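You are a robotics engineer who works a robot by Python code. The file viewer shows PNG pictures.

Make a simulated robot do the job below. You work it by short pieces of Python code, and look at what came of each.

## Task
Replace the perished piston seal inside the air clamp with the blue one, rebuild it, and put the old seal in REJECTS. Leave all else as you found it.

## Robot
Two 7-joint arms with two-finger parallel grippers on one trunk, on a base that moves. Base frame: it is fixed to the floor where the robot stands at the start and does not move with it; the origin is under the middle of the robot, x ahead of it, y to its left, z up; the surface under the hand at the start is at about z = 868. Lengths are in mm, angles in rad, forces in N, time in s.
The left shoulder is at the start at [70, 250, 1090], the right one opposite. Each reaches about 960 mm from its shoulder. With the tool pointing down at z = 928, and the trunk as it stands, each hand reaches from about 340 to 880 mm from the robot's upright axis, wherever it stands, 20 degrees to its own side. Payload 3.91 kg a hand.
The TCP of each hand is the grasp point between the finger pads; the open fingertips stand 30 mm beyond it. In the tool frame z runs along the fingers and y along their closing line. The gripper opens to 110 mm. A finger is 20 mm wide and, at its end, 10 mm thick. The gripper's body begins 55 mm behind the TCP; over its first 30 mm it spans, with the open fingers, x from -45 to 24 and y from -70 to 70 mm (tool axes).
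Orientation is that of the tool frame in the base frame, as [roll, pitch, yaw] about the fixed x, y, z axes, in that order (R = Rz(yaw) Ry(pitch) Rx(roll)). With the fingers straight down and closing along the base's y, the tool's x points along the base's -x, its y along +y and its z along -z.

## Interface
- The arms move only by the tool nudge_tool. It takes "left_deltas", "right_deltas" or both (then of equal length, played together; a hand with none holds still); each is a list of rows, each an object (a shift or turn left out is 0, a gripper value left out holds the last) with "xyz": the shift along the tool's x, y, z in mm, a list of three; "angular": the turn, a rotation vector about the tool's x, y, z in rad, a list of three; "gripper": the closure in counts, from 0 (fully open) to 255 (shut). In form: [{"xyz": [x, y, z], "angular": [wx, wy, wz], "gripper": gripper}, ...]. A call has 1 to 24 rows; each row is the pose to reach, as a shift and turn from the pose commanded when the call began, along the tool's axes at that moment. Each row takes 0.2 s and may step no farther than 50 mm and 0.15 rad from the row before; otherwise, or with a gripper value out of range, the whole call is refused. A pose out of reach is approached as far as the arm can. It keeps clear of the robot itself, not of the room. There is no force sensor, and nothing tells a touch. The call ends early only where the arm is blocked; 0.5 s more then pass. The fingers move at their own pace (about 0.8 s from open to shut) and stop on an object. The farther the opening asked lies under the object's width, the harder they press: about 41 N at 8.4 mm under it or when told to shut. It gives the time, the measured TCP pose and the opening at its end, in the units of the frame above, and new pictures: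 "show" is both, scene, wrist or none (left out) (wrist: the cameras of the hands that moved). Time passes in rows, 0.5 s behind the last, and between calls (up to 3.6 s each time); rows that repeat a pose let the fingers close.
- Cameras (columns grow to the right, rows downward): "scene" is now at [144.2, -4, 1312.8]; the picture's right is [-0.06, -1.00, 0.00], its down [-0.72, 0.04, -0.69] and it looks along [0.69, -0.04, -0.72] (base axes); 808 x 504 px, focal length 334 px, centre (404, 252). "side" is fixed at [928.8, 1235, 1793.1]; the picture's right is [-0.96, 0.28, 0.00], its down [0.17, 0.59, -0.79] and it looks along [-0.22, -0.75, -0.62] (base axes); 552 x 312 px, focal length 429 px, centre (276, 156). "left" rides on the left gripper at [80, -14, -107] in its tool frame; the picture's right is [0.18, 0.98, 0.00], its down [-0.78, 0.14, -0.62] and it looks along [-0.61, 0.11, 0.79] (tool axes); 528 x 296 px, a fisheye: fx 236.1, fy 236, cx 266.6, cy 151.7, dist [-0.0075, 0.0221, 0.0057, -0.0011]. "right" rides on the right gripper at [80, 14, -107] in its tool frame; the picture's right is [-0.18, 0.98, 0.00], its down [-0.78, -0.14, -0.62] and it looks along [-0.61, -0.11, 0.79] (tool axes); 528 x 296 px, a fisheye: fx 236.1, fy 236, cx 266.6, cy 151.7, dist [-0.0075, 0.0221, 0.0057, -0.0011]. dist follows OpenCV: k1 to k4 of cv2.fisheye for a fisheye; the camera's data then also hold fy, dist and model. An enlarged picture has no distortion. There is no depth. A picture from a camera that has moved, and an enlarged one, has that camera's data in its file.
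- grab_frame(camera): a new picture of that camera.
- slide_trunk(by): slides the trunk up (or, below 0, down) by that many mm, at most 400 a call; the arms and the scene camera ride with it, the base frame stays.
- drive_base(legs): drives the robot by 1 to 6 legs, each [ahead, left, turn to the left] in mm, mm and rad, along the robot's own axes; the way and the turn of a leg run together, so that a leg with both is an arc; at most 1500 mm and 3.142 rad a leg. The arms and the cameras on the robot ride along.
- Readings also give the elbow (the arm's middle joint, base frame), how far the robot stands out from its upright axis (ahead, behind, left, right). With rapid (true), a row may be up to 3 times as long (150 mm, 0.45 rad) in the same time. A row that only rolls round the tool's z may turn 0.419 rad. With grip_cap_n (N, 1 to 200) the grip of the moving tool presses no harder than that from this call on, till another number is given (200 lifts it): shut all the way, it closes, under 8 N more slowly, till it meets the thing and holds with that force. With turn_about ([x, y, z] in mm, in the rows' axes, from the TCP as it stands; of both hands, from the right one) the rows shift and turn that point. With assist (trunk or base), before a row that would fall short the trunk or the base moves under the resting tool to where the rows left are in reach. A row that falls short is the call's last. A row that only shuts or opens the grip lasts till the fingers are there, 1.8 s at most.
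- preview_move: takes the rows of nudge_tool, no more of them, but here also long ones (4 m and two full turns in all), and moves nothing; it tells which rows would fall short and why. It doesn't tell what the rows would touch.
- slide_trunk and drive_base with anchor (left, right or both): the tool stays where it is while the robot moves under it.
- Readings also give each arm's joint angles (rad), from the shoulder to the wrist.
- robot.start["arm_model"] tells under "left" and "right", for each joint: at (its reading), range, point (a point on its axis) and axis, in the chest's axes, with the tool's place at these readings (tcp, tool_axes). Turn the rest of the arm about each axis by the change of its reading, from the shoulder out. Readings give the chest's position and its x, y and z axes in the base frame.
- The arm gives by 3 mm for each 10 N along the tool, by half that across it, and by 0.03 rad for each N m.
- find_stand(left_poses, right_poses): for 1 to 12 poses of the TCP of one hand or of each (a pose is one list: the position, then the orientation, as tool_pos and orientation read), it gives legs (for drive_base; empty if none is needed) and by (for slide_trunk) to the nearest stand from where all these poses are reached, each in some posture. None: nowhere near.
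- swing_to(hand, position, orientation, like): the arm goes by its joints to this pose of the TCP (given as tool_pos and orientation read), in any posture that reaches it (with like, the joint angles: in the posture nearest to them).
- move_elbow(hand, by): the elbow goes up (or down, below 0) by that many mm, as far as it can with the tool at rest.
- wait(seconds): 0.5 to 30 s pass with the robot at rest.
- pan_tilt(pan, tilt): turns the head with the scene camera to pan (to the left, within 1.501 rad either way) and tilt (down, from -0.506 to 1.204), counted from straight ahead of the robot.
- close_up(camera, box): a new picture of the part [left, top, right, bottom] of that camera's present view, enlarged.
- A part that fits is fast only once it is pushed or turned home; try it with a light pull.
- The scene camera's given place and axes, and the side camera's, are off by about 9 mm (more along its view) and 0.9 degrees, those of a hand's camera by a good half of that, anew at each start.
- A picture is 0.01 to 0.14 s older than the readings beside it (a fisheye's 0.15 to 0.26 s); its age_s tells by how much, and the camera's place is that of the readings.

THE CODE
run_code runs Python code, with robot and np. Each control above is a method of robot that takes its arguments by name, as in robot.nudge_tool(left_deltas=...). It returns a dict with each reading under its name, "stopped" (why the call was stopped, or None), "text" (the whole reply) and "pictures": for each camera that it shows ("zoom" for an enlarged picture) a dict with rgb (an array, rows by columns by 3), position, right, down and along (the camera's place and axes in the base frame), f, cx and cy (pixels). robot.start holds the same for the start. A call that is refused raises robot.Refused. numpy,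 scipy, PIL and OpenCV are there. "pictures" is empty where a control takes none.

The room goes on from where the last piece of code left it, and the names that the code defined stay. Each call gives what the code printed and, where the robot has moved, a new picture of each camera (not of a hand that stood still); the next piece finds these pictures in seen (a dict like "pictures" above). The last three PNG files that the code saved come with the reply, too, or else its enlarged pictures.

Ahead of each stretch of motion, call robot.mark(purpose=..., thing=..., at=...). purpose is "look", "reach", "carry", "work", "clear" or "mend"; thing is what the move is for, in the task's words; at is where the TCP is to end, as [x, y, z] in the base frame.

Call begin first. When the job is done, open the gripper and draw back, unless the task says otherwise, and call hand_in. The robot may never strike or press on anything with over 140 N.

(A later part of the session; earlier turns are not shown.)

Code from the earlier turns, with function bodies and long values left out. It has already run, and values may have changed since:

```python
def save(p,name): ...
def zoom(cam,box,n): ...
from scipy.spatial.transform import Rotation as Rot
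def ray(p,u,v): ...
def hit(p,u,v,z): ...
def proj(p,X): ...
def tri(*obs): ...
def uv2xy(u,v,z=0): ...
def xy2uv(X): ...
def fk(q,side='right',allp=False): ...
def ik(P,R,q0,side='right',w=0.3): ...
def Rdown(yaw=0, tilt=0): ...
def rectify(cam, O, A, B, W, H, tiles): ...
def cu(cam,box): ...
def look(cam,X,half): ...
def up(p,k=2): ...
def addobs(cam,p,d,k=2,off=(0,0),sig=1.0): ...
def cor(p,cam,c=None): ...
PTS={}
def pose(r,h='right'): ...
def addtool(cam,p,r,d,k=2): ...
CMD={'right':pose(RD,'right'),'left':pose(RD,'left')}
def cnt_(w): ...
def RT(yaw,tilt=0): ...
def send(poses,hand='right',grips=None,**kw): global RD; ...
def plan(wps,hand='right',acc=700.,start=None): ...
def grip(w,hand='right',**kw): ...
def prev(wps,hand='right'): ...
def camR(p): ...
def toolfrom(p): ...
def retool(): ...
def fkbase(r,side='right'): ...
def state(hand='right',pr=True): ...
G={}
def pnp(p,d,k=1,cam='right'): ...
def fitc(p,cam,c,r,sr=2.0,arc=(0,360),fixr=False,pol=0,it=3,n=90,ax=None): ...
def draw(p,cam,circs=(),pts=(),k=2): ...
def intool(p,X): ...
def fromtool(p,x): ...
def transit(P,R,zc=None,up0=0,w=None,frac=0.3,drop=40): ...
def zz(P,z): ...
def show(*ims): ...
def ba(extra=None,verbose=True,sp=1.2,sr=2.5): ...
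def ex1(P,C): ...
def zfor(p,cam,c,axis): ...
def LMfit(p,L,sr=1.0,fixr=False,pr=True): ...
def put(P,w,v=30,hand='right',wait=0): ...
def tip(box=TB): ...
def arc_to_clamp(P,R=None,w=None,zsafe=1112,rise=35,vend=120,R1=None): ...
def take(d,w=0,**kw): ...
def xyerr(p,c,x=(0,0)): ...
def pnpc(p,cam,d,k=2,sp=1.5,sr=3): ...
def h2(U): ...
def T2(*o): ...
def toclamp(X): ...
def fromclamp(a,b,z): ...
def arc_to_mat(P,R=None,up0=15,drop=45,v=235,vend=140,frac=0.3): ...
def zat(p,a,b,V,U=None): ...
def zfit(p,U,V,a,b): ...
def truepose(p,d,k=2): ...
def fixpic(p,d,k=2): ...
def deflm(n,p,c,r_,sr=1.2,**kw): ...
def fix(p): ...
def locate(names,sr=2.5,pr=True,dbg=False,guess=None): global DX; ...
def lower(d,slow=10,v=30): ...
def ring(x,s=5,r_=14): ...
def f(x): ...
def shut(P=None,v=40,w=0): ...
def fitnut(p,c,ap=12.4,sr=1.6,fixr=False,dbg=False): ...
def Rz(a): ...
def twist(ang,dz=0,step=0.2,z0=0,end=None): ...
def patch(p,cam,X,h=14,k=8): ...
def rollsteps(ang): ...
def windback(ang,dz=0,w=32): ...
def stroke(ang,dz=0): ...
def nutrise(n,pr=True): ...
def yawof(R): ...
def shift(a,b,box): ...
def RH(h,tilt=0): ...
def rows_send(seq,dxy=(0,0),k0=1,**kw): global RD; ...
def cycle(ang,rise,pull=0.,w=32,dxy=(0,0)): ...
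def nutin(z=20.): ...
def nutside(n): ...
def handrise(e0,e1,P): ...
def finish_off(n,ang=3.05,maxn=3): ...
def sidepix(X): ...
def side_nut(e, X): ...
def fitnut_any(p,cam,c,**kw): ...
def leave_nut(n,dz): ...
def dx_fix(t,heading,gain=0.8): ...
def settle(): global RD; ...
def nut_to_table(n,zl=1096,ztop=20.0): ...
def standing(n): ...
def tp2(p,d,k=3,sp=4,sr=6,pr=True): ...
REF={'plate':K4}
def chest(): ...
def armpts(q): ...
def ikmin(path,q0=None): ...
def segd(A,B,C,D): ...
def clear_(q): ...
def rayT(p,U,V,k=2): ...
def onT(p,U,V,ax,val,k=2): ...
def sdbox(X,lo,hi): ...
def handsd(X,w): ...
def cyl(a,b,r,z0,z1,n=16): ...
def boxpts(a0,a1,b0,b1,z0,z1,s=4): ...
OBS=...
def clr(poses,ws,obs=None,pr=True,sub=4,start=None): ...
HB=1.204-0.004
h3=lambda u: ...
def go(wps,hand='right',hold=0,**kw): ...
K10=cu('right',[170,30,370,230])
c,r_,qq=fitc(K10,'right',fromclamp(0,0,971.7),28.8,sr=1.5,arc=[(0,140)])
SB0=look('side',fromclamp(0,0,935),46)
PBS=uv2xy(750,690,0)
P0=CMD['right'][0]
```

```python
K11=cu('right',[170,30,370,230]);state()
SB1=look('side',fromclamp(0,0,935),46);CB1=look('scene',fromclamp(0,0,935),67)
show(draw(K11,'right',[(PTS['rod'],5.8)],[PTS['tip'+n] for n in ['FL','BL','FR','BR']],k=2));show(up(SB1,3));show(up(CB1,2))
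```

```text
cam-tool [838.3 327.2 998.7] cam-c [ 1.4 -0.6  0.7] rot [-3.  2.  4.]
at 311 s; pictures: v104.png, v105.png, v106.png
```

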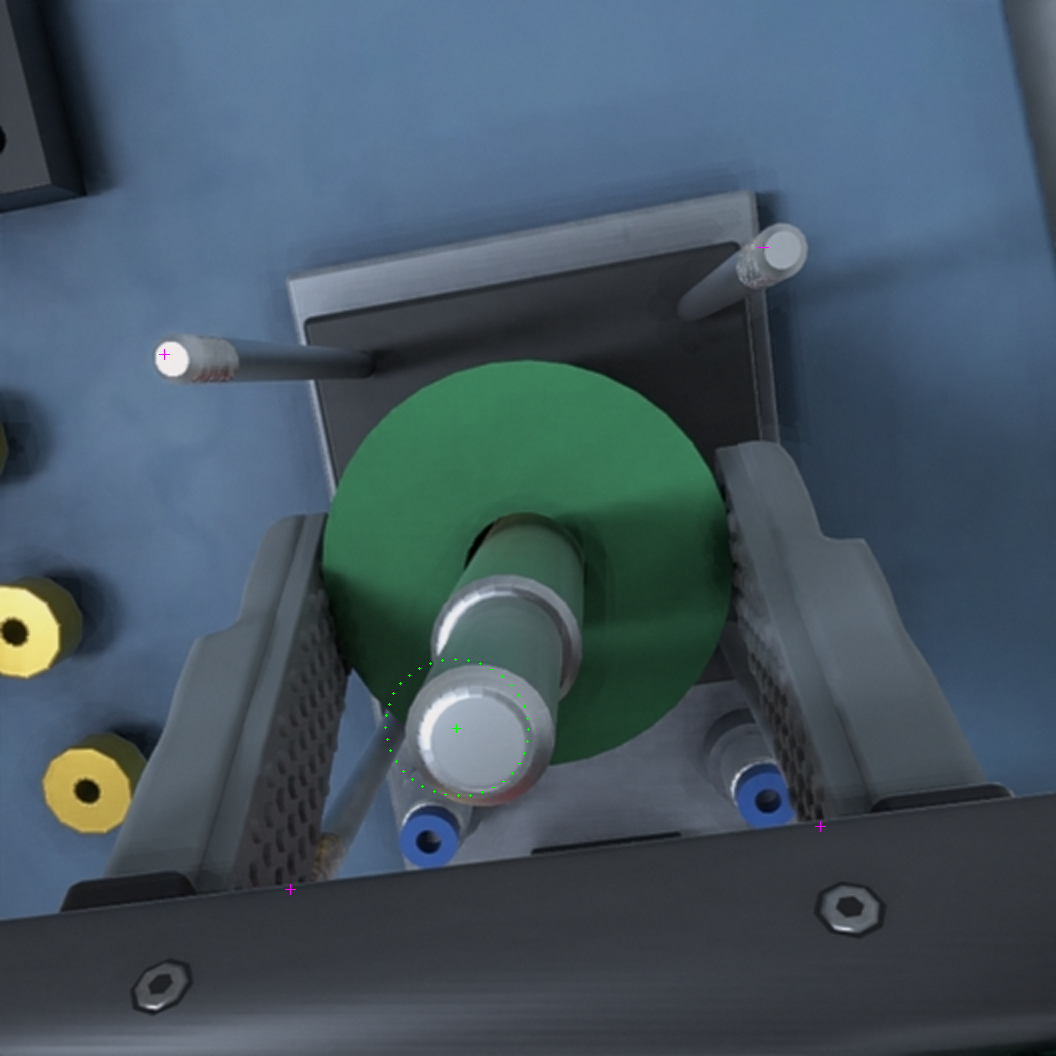

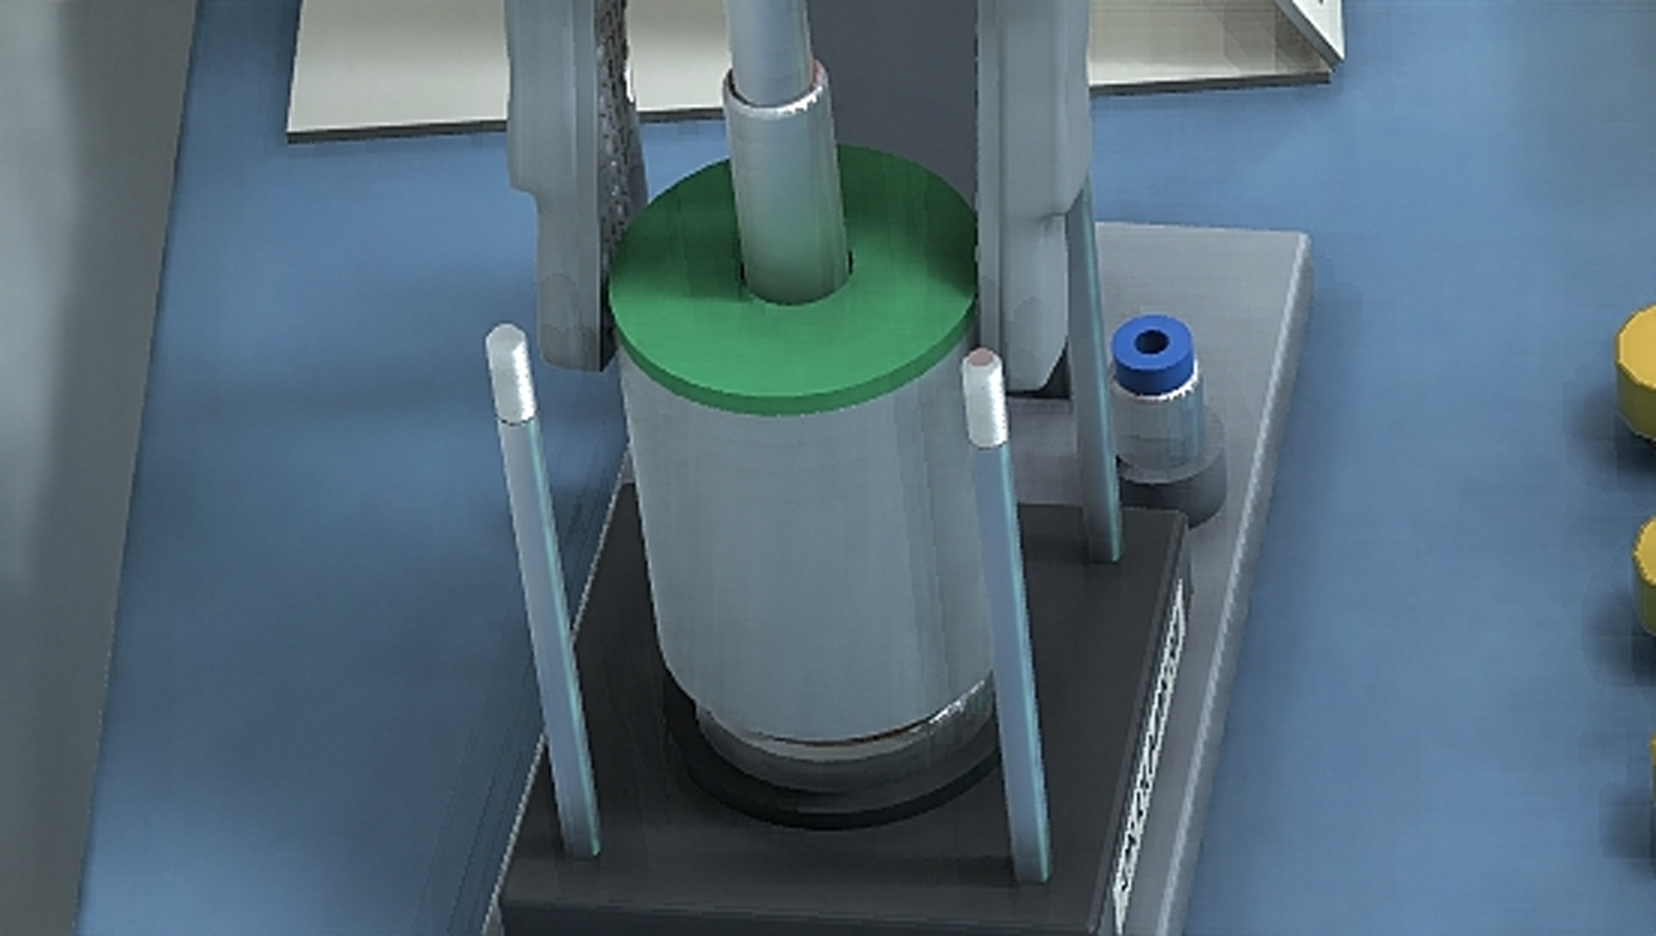

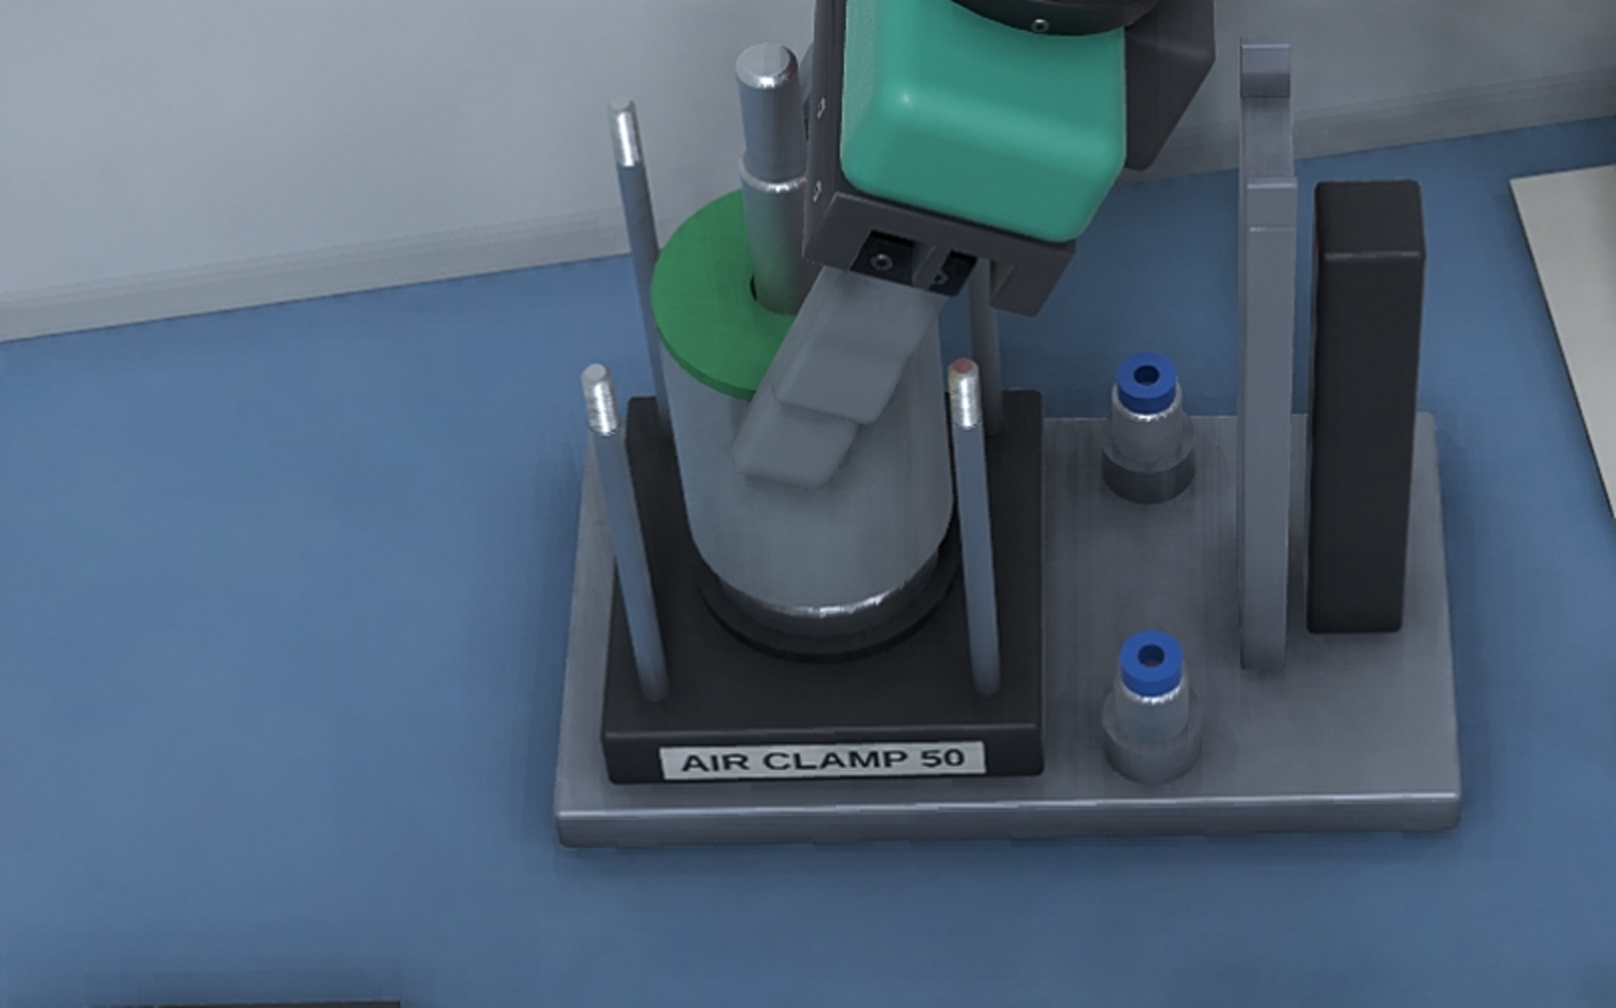

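```python
P0=CMD['right'][0]
r=go([dict(P=P0+[0,0,52],v=55)],hold=1)
K12=cu('right',[170,30,370,230]);state();REF['barrel68']=K12
SB2=look('side',fromclamp(0,0,935),46);CB2=look('scene',fromclamp(0,0,935),67)
show(up(K12,2));show(up(SB2,3));show(up(CB2,2))
```

```text
t 313.0 rows 7 meas [ 835.2  329.1 1049.9] m-c [-1.7  1.3 -0.1] rot mrad [-3.  7.  6.] w 57.4 q [ 1.23  0.54 -1.5   1.42 -1.65  1.05 -0.49] 
   cam-tool [ 835.7  327.5 1051.4] cam-c [-1.1 -0.3  1.5] rot [-3.  4.  7.]
at 313 s; pictures: scene, right, side, v107.png, v108.png, v109.png
```

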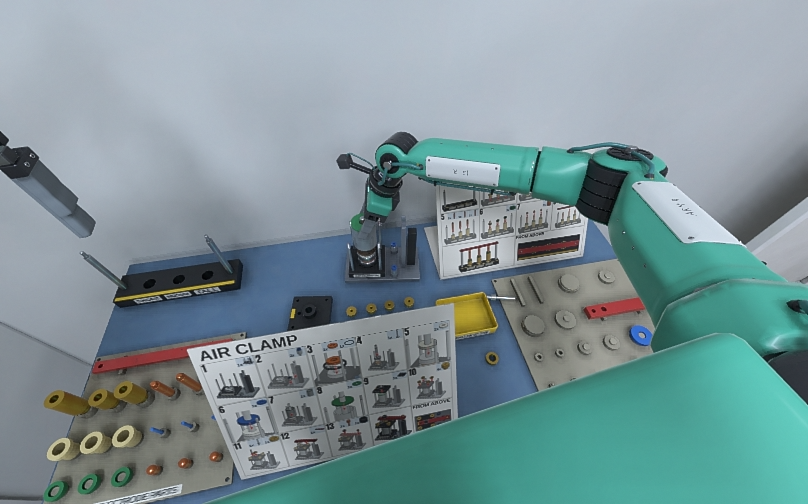

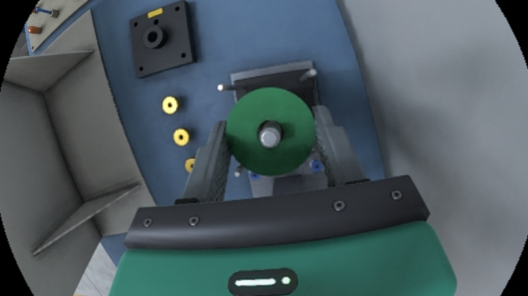

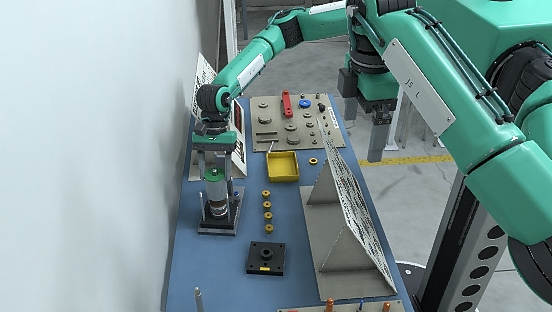

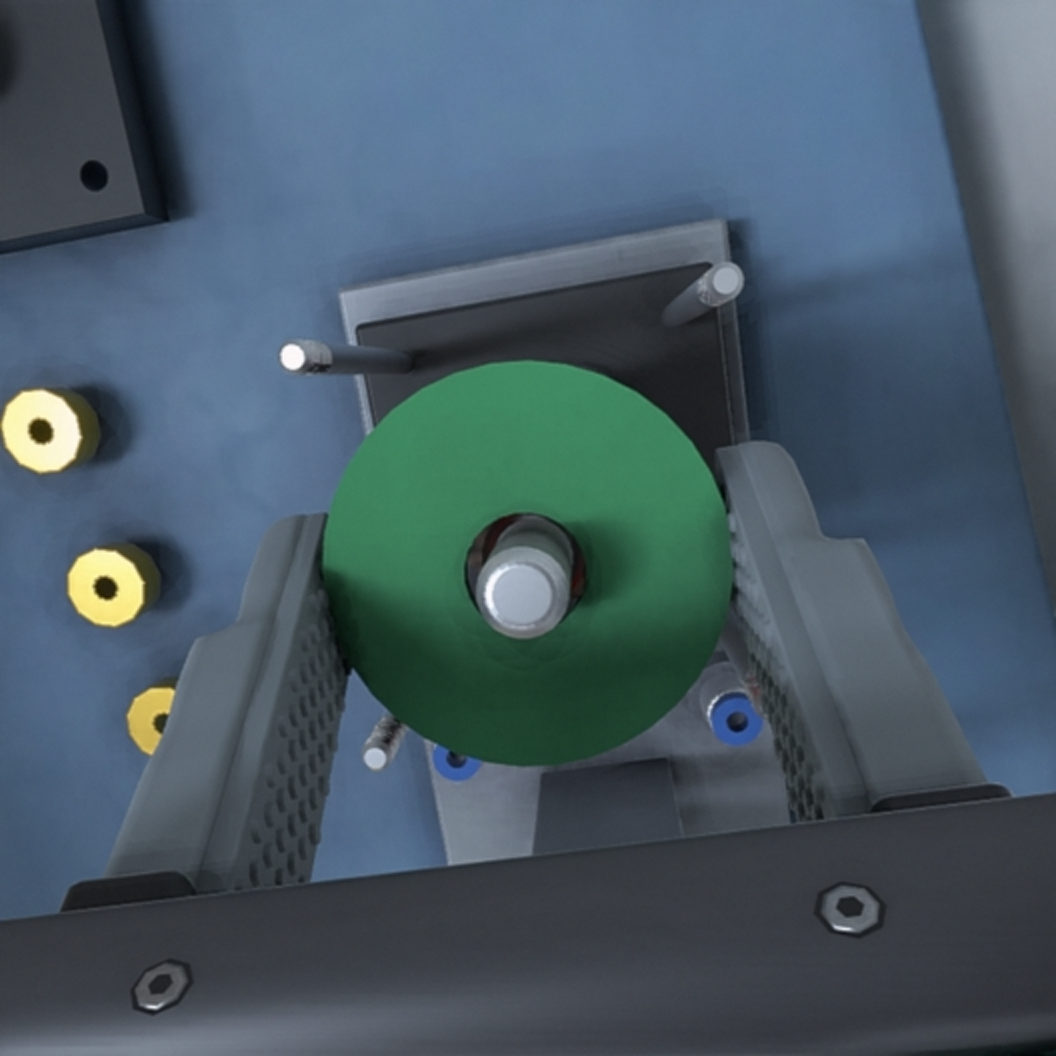

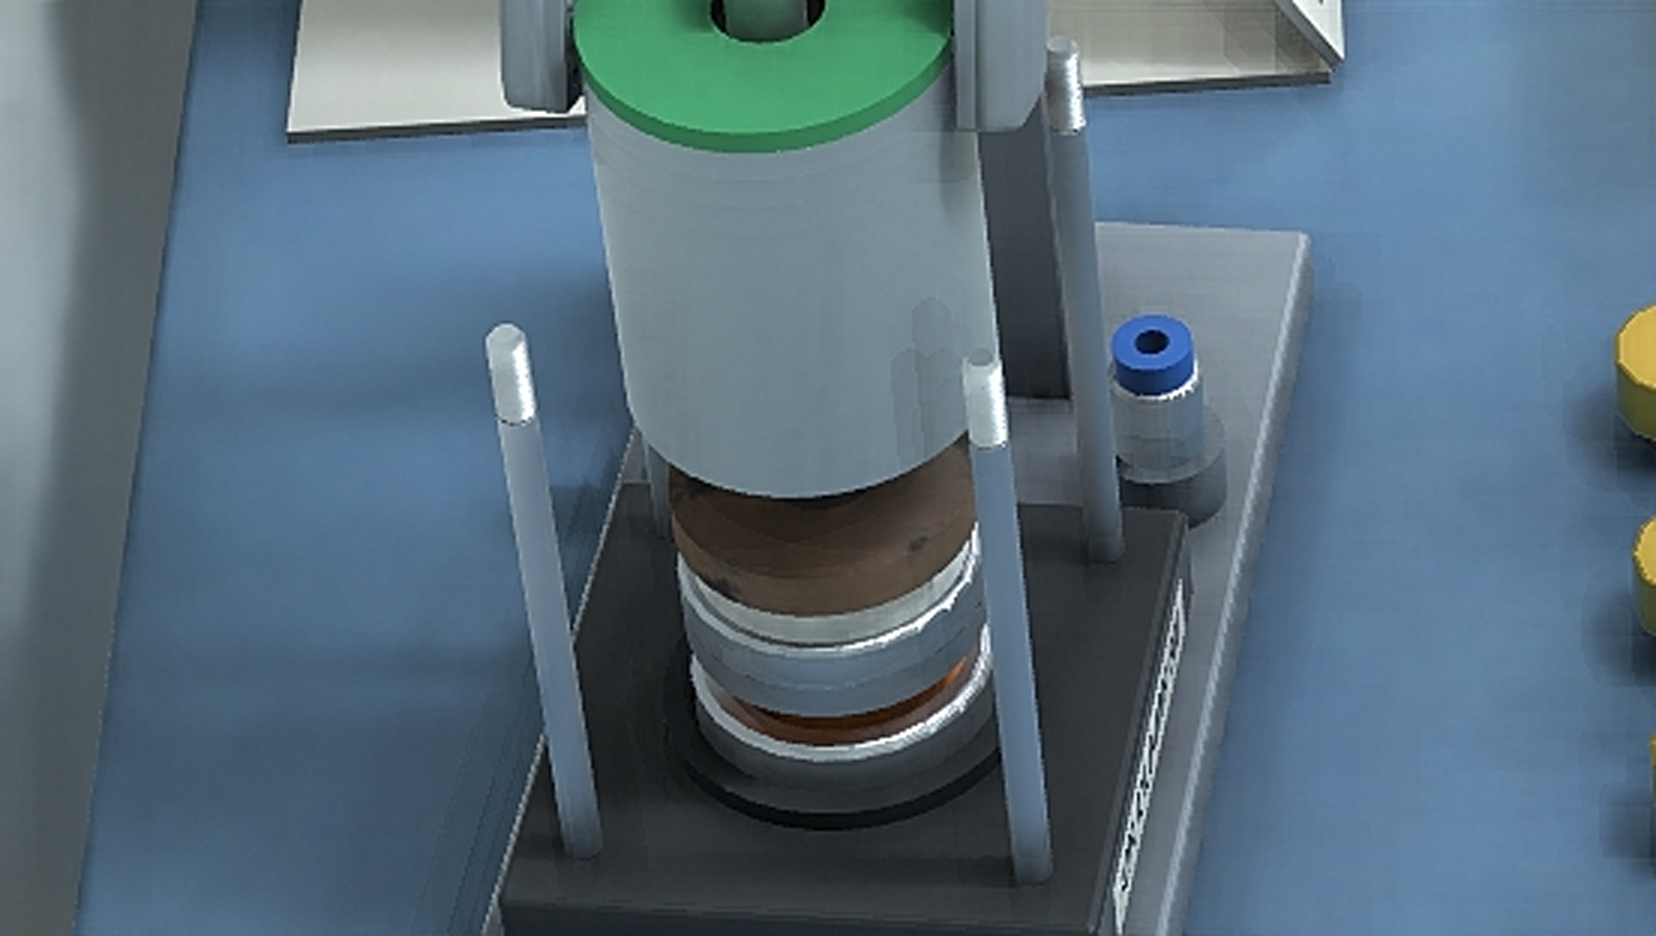

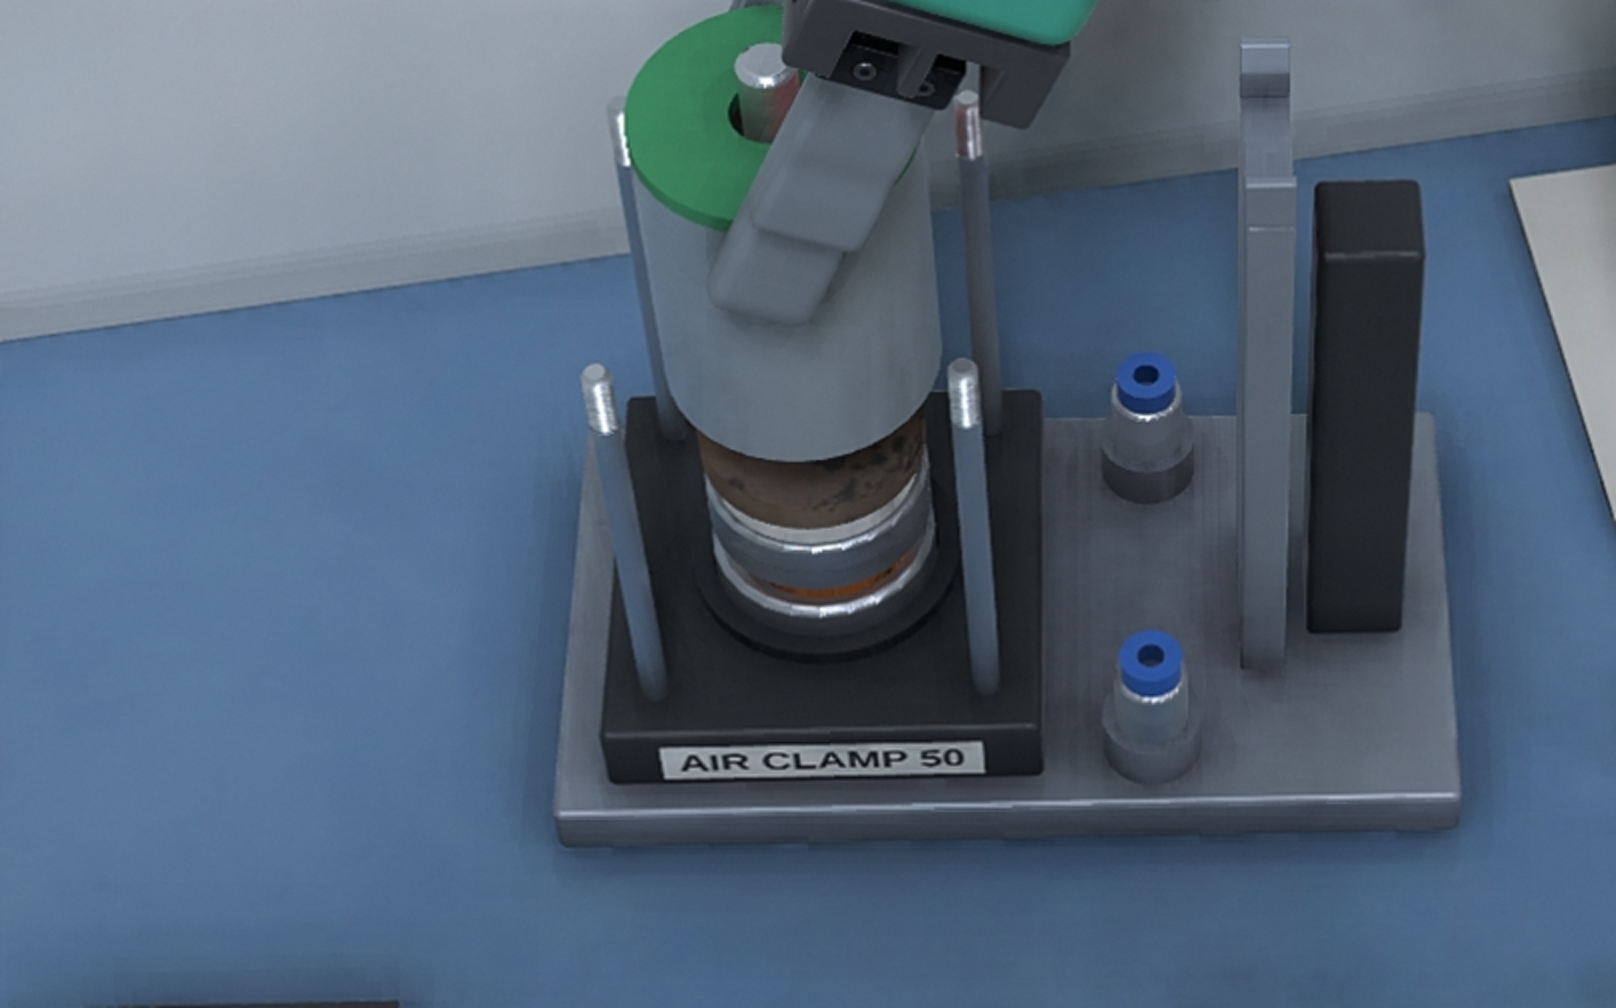

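```python
def zlow(p,cam,V,r,k=3,c=(0,0)):
    q=cor(p,cam) if cam else p;a=np.radians(np.arange(0,360,2));zs=np.arange(860,1080,0.1)
    v=[((proj(q,fromclamp(c[0],c[1],z)+r*np.stack([np.cos(a),np.sin(a),0*a],1))[:,1].max()+.5)*k-.5) for z in zs]
    return zs[np.abs(np.array(v)-V).argmin()].round(1)
for n,V,r_ in [('gasket top',470,29),('gasket bot',488,29),('barrel bot',813,29),('oring bot',829,29),('seal top',578,24),('seal bot',614,24),('white bot',643,22.5),('piston top',654,24.3),('piston bot',716,24.3),('spigot top',757,24.3)]: print(n,zlow(SB0,'side',V,r_))
print('lifted',zlow(SB2,'side',132,29),zlow(SB2,'side',497,29))
for n,V,r_ in [('seal bot',528,24),('piston bot',588,24.3),('oring bot',661,29)]: print(n,zlow(CB2,'scene',V,r_,k=2))
A=CMD['right'][0];off=A-fromclamp(0,0,0);off[2]=0
E=PBS+off+[0,0,G['barrel'][0][2]-(893.5-861.5)+8]
WP=[dict(P=A+[0,0,108],v=100,b=10),dict(P=np.r_[E[:2],A[2]+105],b=60,v=190),dict(P=E,v=170)]
pp,gs=plan(WP);print(len(pp),E);clr(pp,58);prev(WP)
qs=ikmin(pp);print(qs[-1],clear_(qs[-1]))
```

```text
gasket top 971.7
gasket bot 967.9
barrel bot 896.7
oring bot 893.1
seal top 943.8
seal bot 935.9
white bot 928.1
piston top 927.5
piston bot 913.7
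spigot top 904.5
lifted 1040.3 966.0
seal bot 937.5
piston bot 916.4
oring bot 895.8
17 [873.35 511.75 957.98]
{'rod': (22.0, 'tip', 0), 'fork': (70.0, 'fing', 0), 'tFL': (41.0, 'tip', 0), 'tBL': (41.2, 'tip', 0), 'tFR': (38.0, 'tip', 0), 'tBR': (37.8, 'tip', 0)}
17 every row is in reach
[ 1.14  0.05 -1.57  0.92 -1.72  0.93 -0.48] {'elbow': array([ 532.,  316., 1236.]), 'wrist': array([ 737.,  606., 1132.]), 'air': np.float64(137.0), 'el': np.float64(250.0)}
at 313 s; pictures: scene, side
```

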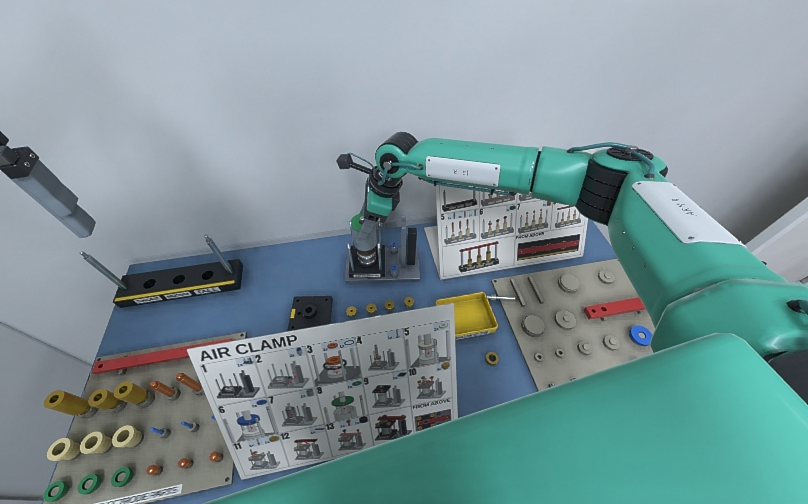

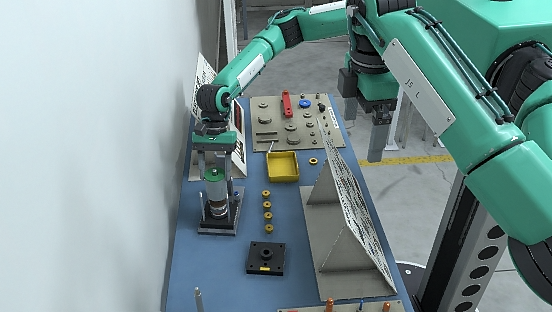

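```python
E=np.r_[E[:2],946.0]
WP=[dict(P=A+[0,0,106],v=110,b=9),dict(P=np.r_[E[:2],A[2]+104],b=60,v=190),dict(P=E+[0,0,14],v=170,b=4),dict(P=E,v=28)]
r=go(WP,hold=1);state()
a=look('side',PBS+[0,0,900],46);show(up(a,3));K13=cu('right',[170,30,370,230]);show(up(K13,2))
```

```text
t 317.0 rows 19 meas [872.7 513.2 945. ] m-c [-0.7  1.4 -1. ] rot mrad [-1. -1.  4.] w 57.4 q [ 1.12  0.05 -1.57  0.92 -1.73  0.91 -0.49] 
   cam-tool [872.9 512.  945.4] cam-c [-0.5  0.2 -0.6] rot [ 0. -2.  8.]
at 317 s; pictures: scene, right, side, v110.png, v111.png
```

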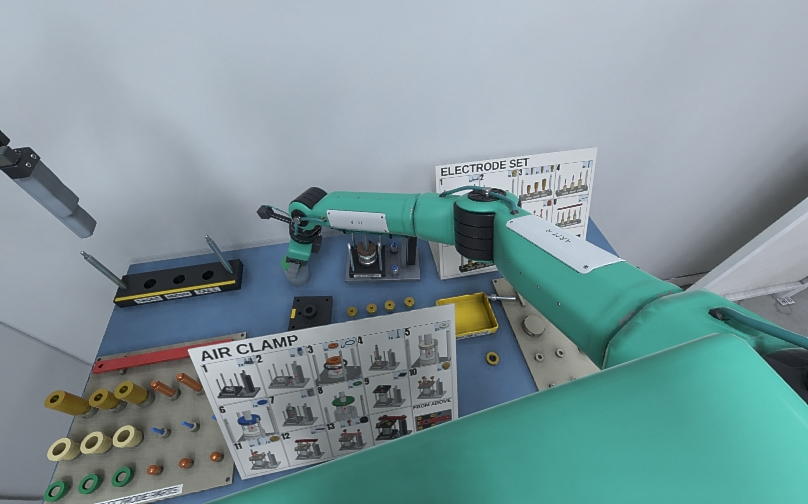

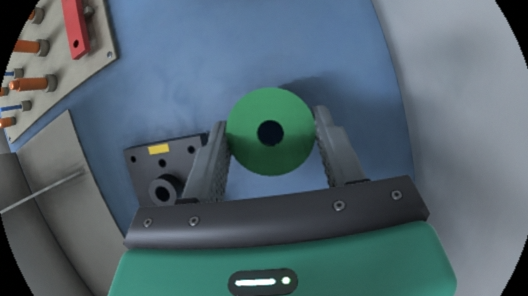

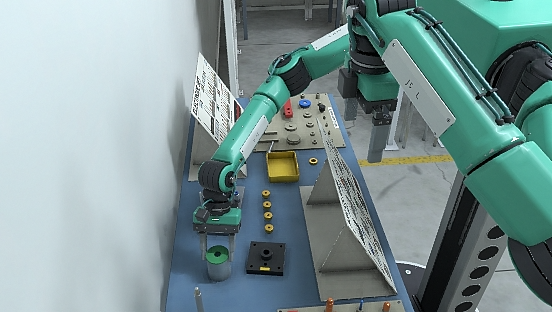

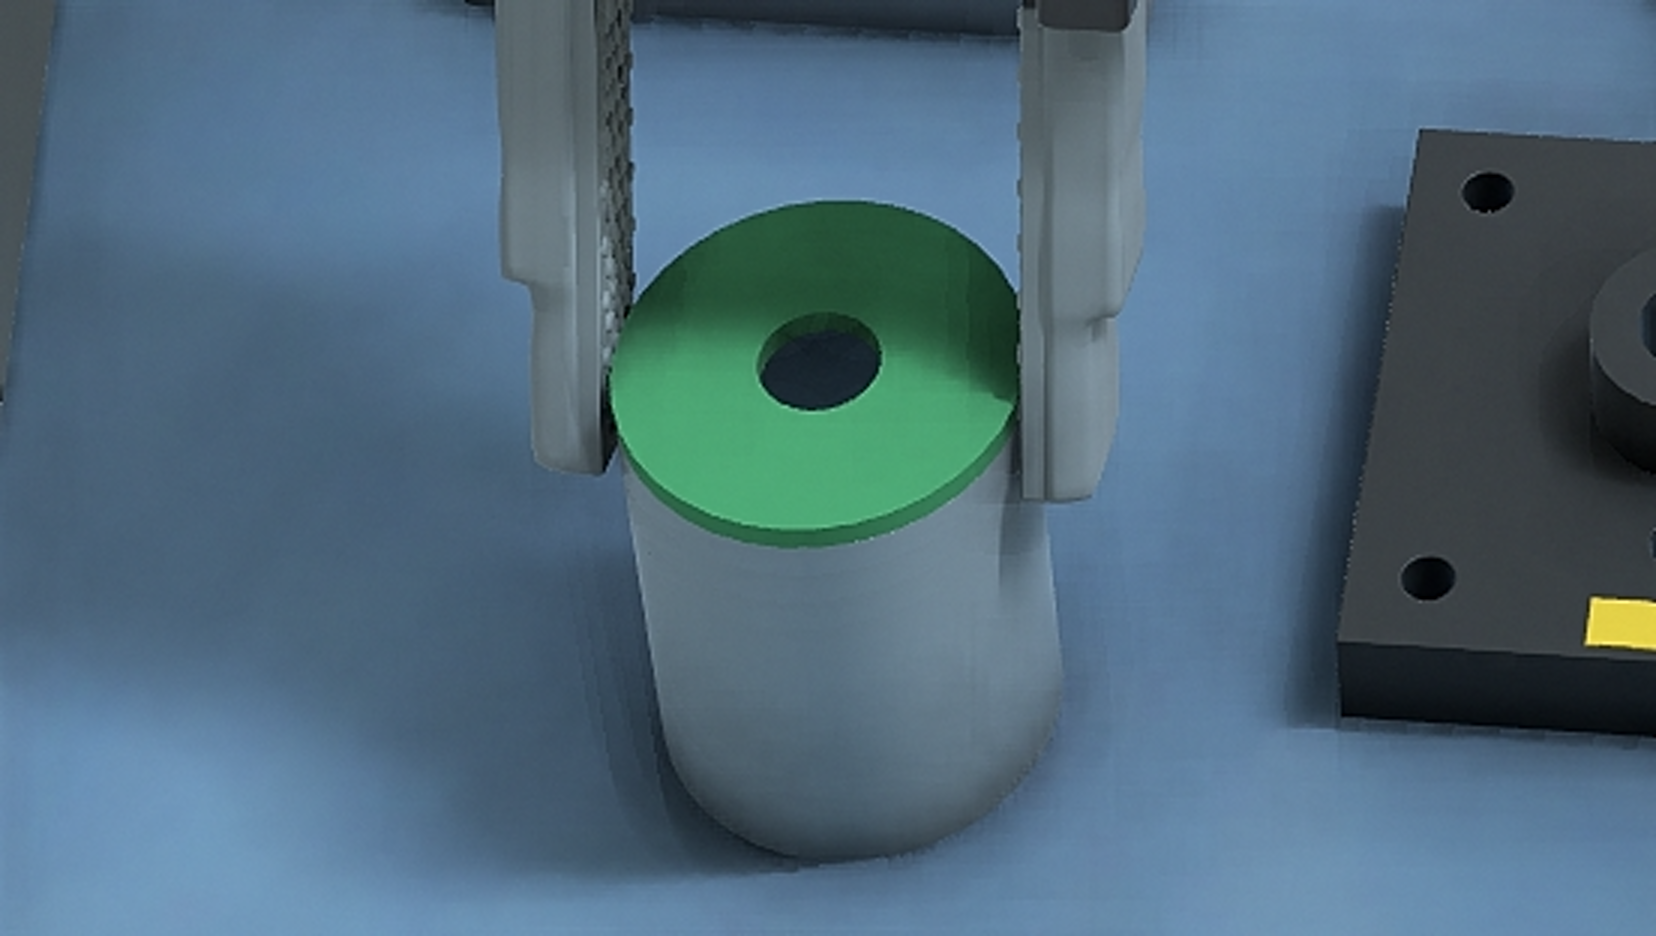

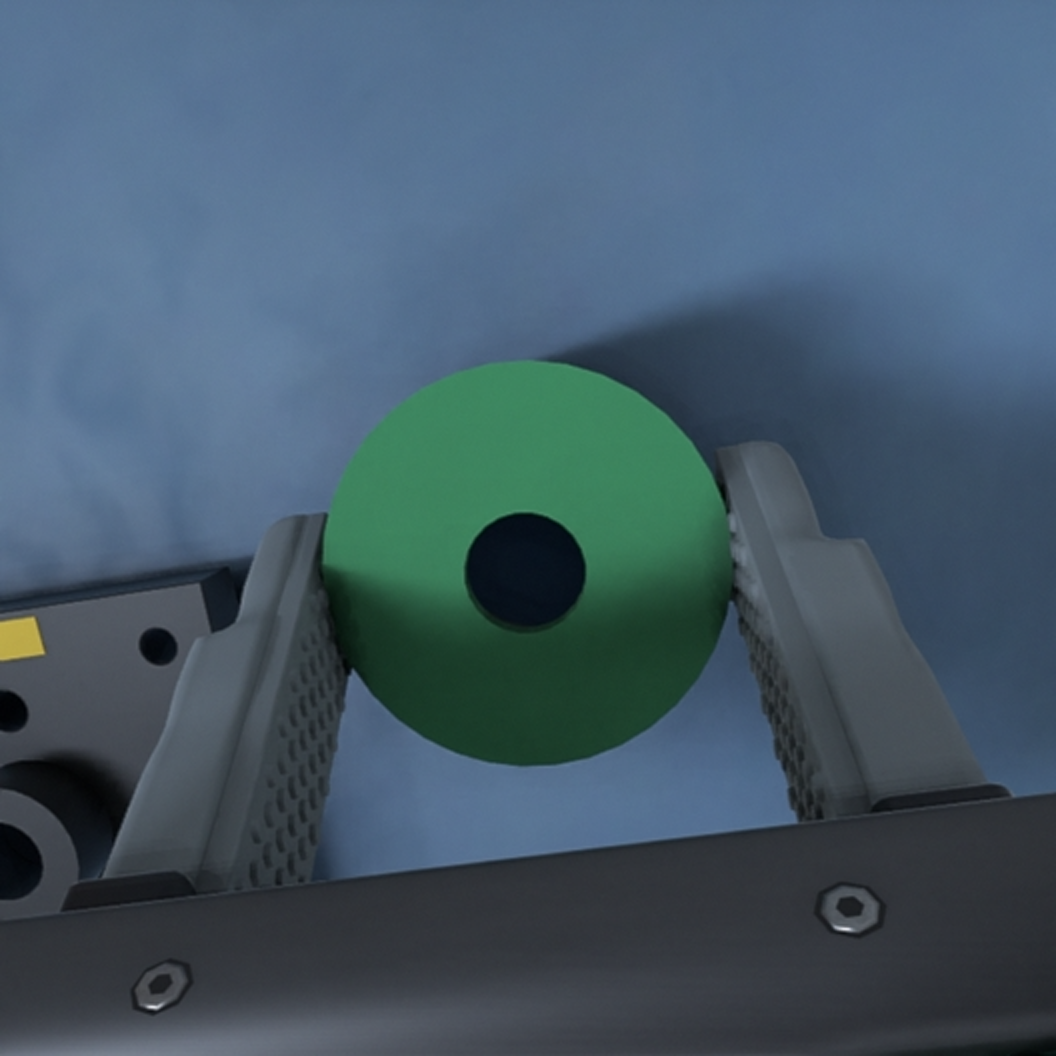

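```python
OB2={k:v[(v[:,2]>925)] for k,v in OBS.items()}
OB2['rod']=np.r_[cyl(0,0,8,944,1025),cyl(0,0,6,1025,1052.7)]
ALL=np.concatenate(list(OB2.values()))
XS=fromclamp(0,0,944)
def mn(h,th,xg,zg,ws=(48,54)):
    R=RH(h,-th);P=XS-R@[xg,0,zg];X=(ALL-P)@R
    return min(min(d.min() for d in handsd(X,w).values()) for w in ws)
res=[]
for nm,h in [('+45',HB+np.pi/4),('-45',HB-np.pi/4),('0',HB)]:
  for th in [0.33,0.36,0.39,0.42,0.45,0.48,0.52,-0.4,-0.45,-0.5,1.2,1.35]:
    best=None
    for xg in np.sign(th)*np.array([0,2,4,6,7]):
      for zg in [18,20,22,24]:
        m=mn(h,th,xg,zg)
        if best is None or m>best[0]: best=(round(m,1),xg,zg)
    print(nm,th,best,end=' | ')
  print()
```

```text
+45 0.33 (np.float64(1.3), np.float64(7.0), 22) | +45 0.36 (np.float64(1.0), np.float64(4.0), 22) | +45 0.39 (np.float64(1.0), np.float64(0.0), 24) | +45 0.42 (np.float64(0.0), np.float64(0.0), 24) | +45 0.45 (np.float64(-2.5), np.float64(0.0), 20) | +45 0.48 (np.float64(-3.4), np.float64(0.0), 18) | +45 0.52 (np.float64(-5.7), np.float64(0.0), 24) | +45 -0.4 (np.float64(-3.2), np.float64(-7.0), 24) | +45 -0.45 (np.float64(0.5), np.float64(-7.0), 24) | +45 -0.5 (np.float64(1.4), np.float64(-4.0), 24) | +45 1.2 (np.float64(-10.7), np.float64(7.0), 24) | +45 1.35 (np.float64(-9.2), np.float64(0.0), 24) | 
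-45 0.33 (np.float64(1.0), np.float64(7.0), 24) | -45 0.36 (np.float64(0.8), np.float64(4.0), 22) | -45 0.39 (np.float64(1.0), np.float64(0.0), 24) | -45 0.42 (np.float64(0.5), np.float64(0.0), 24) | -45 0.45 (np.float64(-2.3), np.float64(0.0), 24) | -45 0.48 (np.float64(-3.8), np.float64(0.0), 24) | -45 0.52 (np.float64(-5.5), np.float64(0.0), 18) | -45 -0.4 (np.float64(-3.2), np.float64(-7.0), 24) | -45 -0.45 (np.float64(0.5), np.float64(-7.0), 24) | -45 -0.5 (np.float64(1.4), np.float64(-4.0), 24) | -45 1.2 (np.float64(-10.3), np.float64(6.0), 24) | -45 1.35 (np.float64(-8.6), np.float64(7.0), 24) | 
0 0.33 (np.float64(-1.2), np.float64(2.0), 24) | 0 0.36 (np.float64(-1.5), np.float64(0.0), 24) | 0 0.39 (np.float64(-2.3), np.float64(0.0), 24) | 0 0.42 (np.float64(-3.5), np.float64(0.0), 24) | 0 0.45 (np.float64(-7.1), np.float64(0.0), 18) | 0 0.48 (np.float64(-8.5), np.float64(0.0), 18) | 0 0.52 (np.float64(-9.3), np.float64(0.0), 18) | 0 -0.4 (np.float64(-5.2), np.float64(-4.0), 22) | 0 -0.45 (np.float64(-4.5), np.float64(-0.0), 24) | 0 -0.5 (np.float64(-6.4), np.float64(-0.0), 24) | 0 1.2 (np.float64(-22.1), np.float64(6.0), 18) | 0 1.35 (np.float64(-20.2), np.float64(6.0), 24) |
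at 317 s; pictures: none, as the robot has not moved
```

```python
for nm,h in [('+45',HB+np.pi/4),('-45',HB-np.pi/4),('-135',HB-3*np.pi/4),('+135',HB+3*np.pi/4)]:
  for th,xg,zg in [(0.36,7,23),(0.38,5,23),(0.40,4,23),(-0.50,-4,24)]:
    R=RH(h,-th);P=XS-R@[xg,0,zg];print(nm,th,xg,zg,end=' ');o=clr([(P,R)],54,OB2,pr=False,sub=1);print({k:v[:2] for k,v in o.items()})
CB3=look('scene',fromclamp(0,-30,960),67);SB3=look('side',fromclamp(0,-60,975),46)
fk_=boxpts(-26,26,-98,-87,1037,1037.1,s=60)
show(draw(CB3,'scene',[(XS,24)],[fromclamp(a,b,z) for a in(-26,26) for b in(-98,-87) for z in (1037,)]+[fromclamp(a,b,1018) for a in(-12,12) for b in(-130,-106)],k=2))
```

```text
+45 0.36 7 23 {'rod': (4.1, 'body'), 'fork': (0.0, 'body'), 'tFL': (49.6, 'tip'), 'tBL': (5.2, 'fing'), 'tFR': (5.2, 'fing'), 'tBR': (3.8, 'body')}
+45 0.38 5 23 {'rod': (3.7, 'body'), 'fork': (0.0, 'body'), 'tFL': (47.9, 'tip'), 'tBL': (5.0, 'fing'), 'tFR': (4.9, 'fing'), 'tBR': (3.2, 'body')}
+45 0.4 4 23 {'rod': (4.4, 'body'), 'fork': (-0.8, 'body'), 'tFL': (47.1, 'tip'), 'tBL': (4.9, 'fing'), 'tFR': (4.9, 'fing'), 'tBR': (2.7, 'body')}
+45 -0.5 -4 24 {'rod': (2.2, 'box'), 'fork': (54.5, 'tip'), 'tFL': (1.4, 'body'), 'tBL': (5.2, 'fing'), 'tFR': (5.3, 'fing'), 'tBR': (47.2, 'tip')}
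-45 0.36 7 23 {'rod': (4.1, 'body'), 'fork': (0.2, 'body'), 'tFL': (5.2, 'fing'), 'tBL': (49.6, 'tip'), 'tFR': (3.8, 'body'), 'tBR': (5.2, 'fing')}
-45 0.38 5 23 {'rod': (3.7, 'body'), 'fork': (0.0, 'body'), 'tFL': (4.9, 'fing'), 'tBL': (47.9, 'tip'), 'tFR': (3.2, 'body'), 'tBR': (5.0, 'fing')}
-45 0.4 4 23 {'rod': (4.4, 'body'), 'fork': (-1.2, 'body'), 'tFL': (4.9, 'fing'), 'tBL': (47.1, 'tip'), 'tFR': (2.7, 'body'), 'tBR': (4.9, 'fing')}
-45 -0.5 -4 24 {'rod': (2.2, 'box'), 'fork': (54.4, 'tip'), 'tFL': (5.3, 'fing'), 'tBL': (1.4, 'body'), 'tFR': (47.2, 'tip'), 'tBR': (5.2, 'fing')}
-135 0.36 7 23 {'rod': (4.1, 'body'), 'fork': (56.5, 'tip'), 'tFL': (3.8, 'body'), 'tBL': (5.2, 'fing'), 'tFR': (5.2, 'fing'), 'tBR': (49.6, 'tip')}
-135 0.38 5 23 {'rod': (3.7, 'body'), 'fork': (55.1, 'tip'), 'tFL': (3.2, 'body'), 'tBL': (4.9, 'fing'), 'tFR': (5.0, 'fing'), 'tBR': (47.9, 'tip')}
-135 0.4 4 23 {'rod': (4.4, 'body'), 'fork': (54.4, 'tip'), 'tFL': (2.7, 'body'), 'tBL': (4.9, 'fing'), 'tFR': (4.9, 'fing'), 'tBR': (47.1, 'tip')}
-135 -0.5 -4 24 {'rod': (2.2, 'box'), 'fork': (-6.9, 'body'), 'tFL': (47.2, 'tip'), 'tBL': (5.3, 'fing'), 'tFR': (5.2, 'fing'), 'tBR': (1.4, 'body')}
+135 0.36 7 23 {'rod': (4.1, 'body'), 'fork': (56.4, 'tip'), 'tFL': (5.2, 'fing'), 'tBL': (3.8, 'body'), 'tFR': (49.6, 'tip'), 'tBR': (5.2, 'fing')}
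+135 0.38 5 23 {'rod': (3.7, 'body'), 'fork': (55.0, 'tip'), 'tFL': (5.0, 'fing'), 'tBL': (3.2, 'body'), 'tFR': (47.9, 'tip'), 'tBR': (4.9, 'fing')}
+135 0.4 4 23 {'rod': (4.4, 'body'), 'fork': (54.3, 'tip'), 'tFL': (4.9, 'fing'), 'tBL': (2.7, 'body'), 'tFR': (47.1, 'tip'), 'tBR': (4.9, 'fing')}
+135 -0.5 -4 24 {'rod': (2.2, 'box'), 'fork': (-7.2, 'body'), 'tFL': (5.2, 'fing'), 'tBL': (47.2, 'tip'), 'tFR': (1.4, 'body'), 'tBR': (5.3, 'fing')}
at 317 s; pictures: v112.png
```

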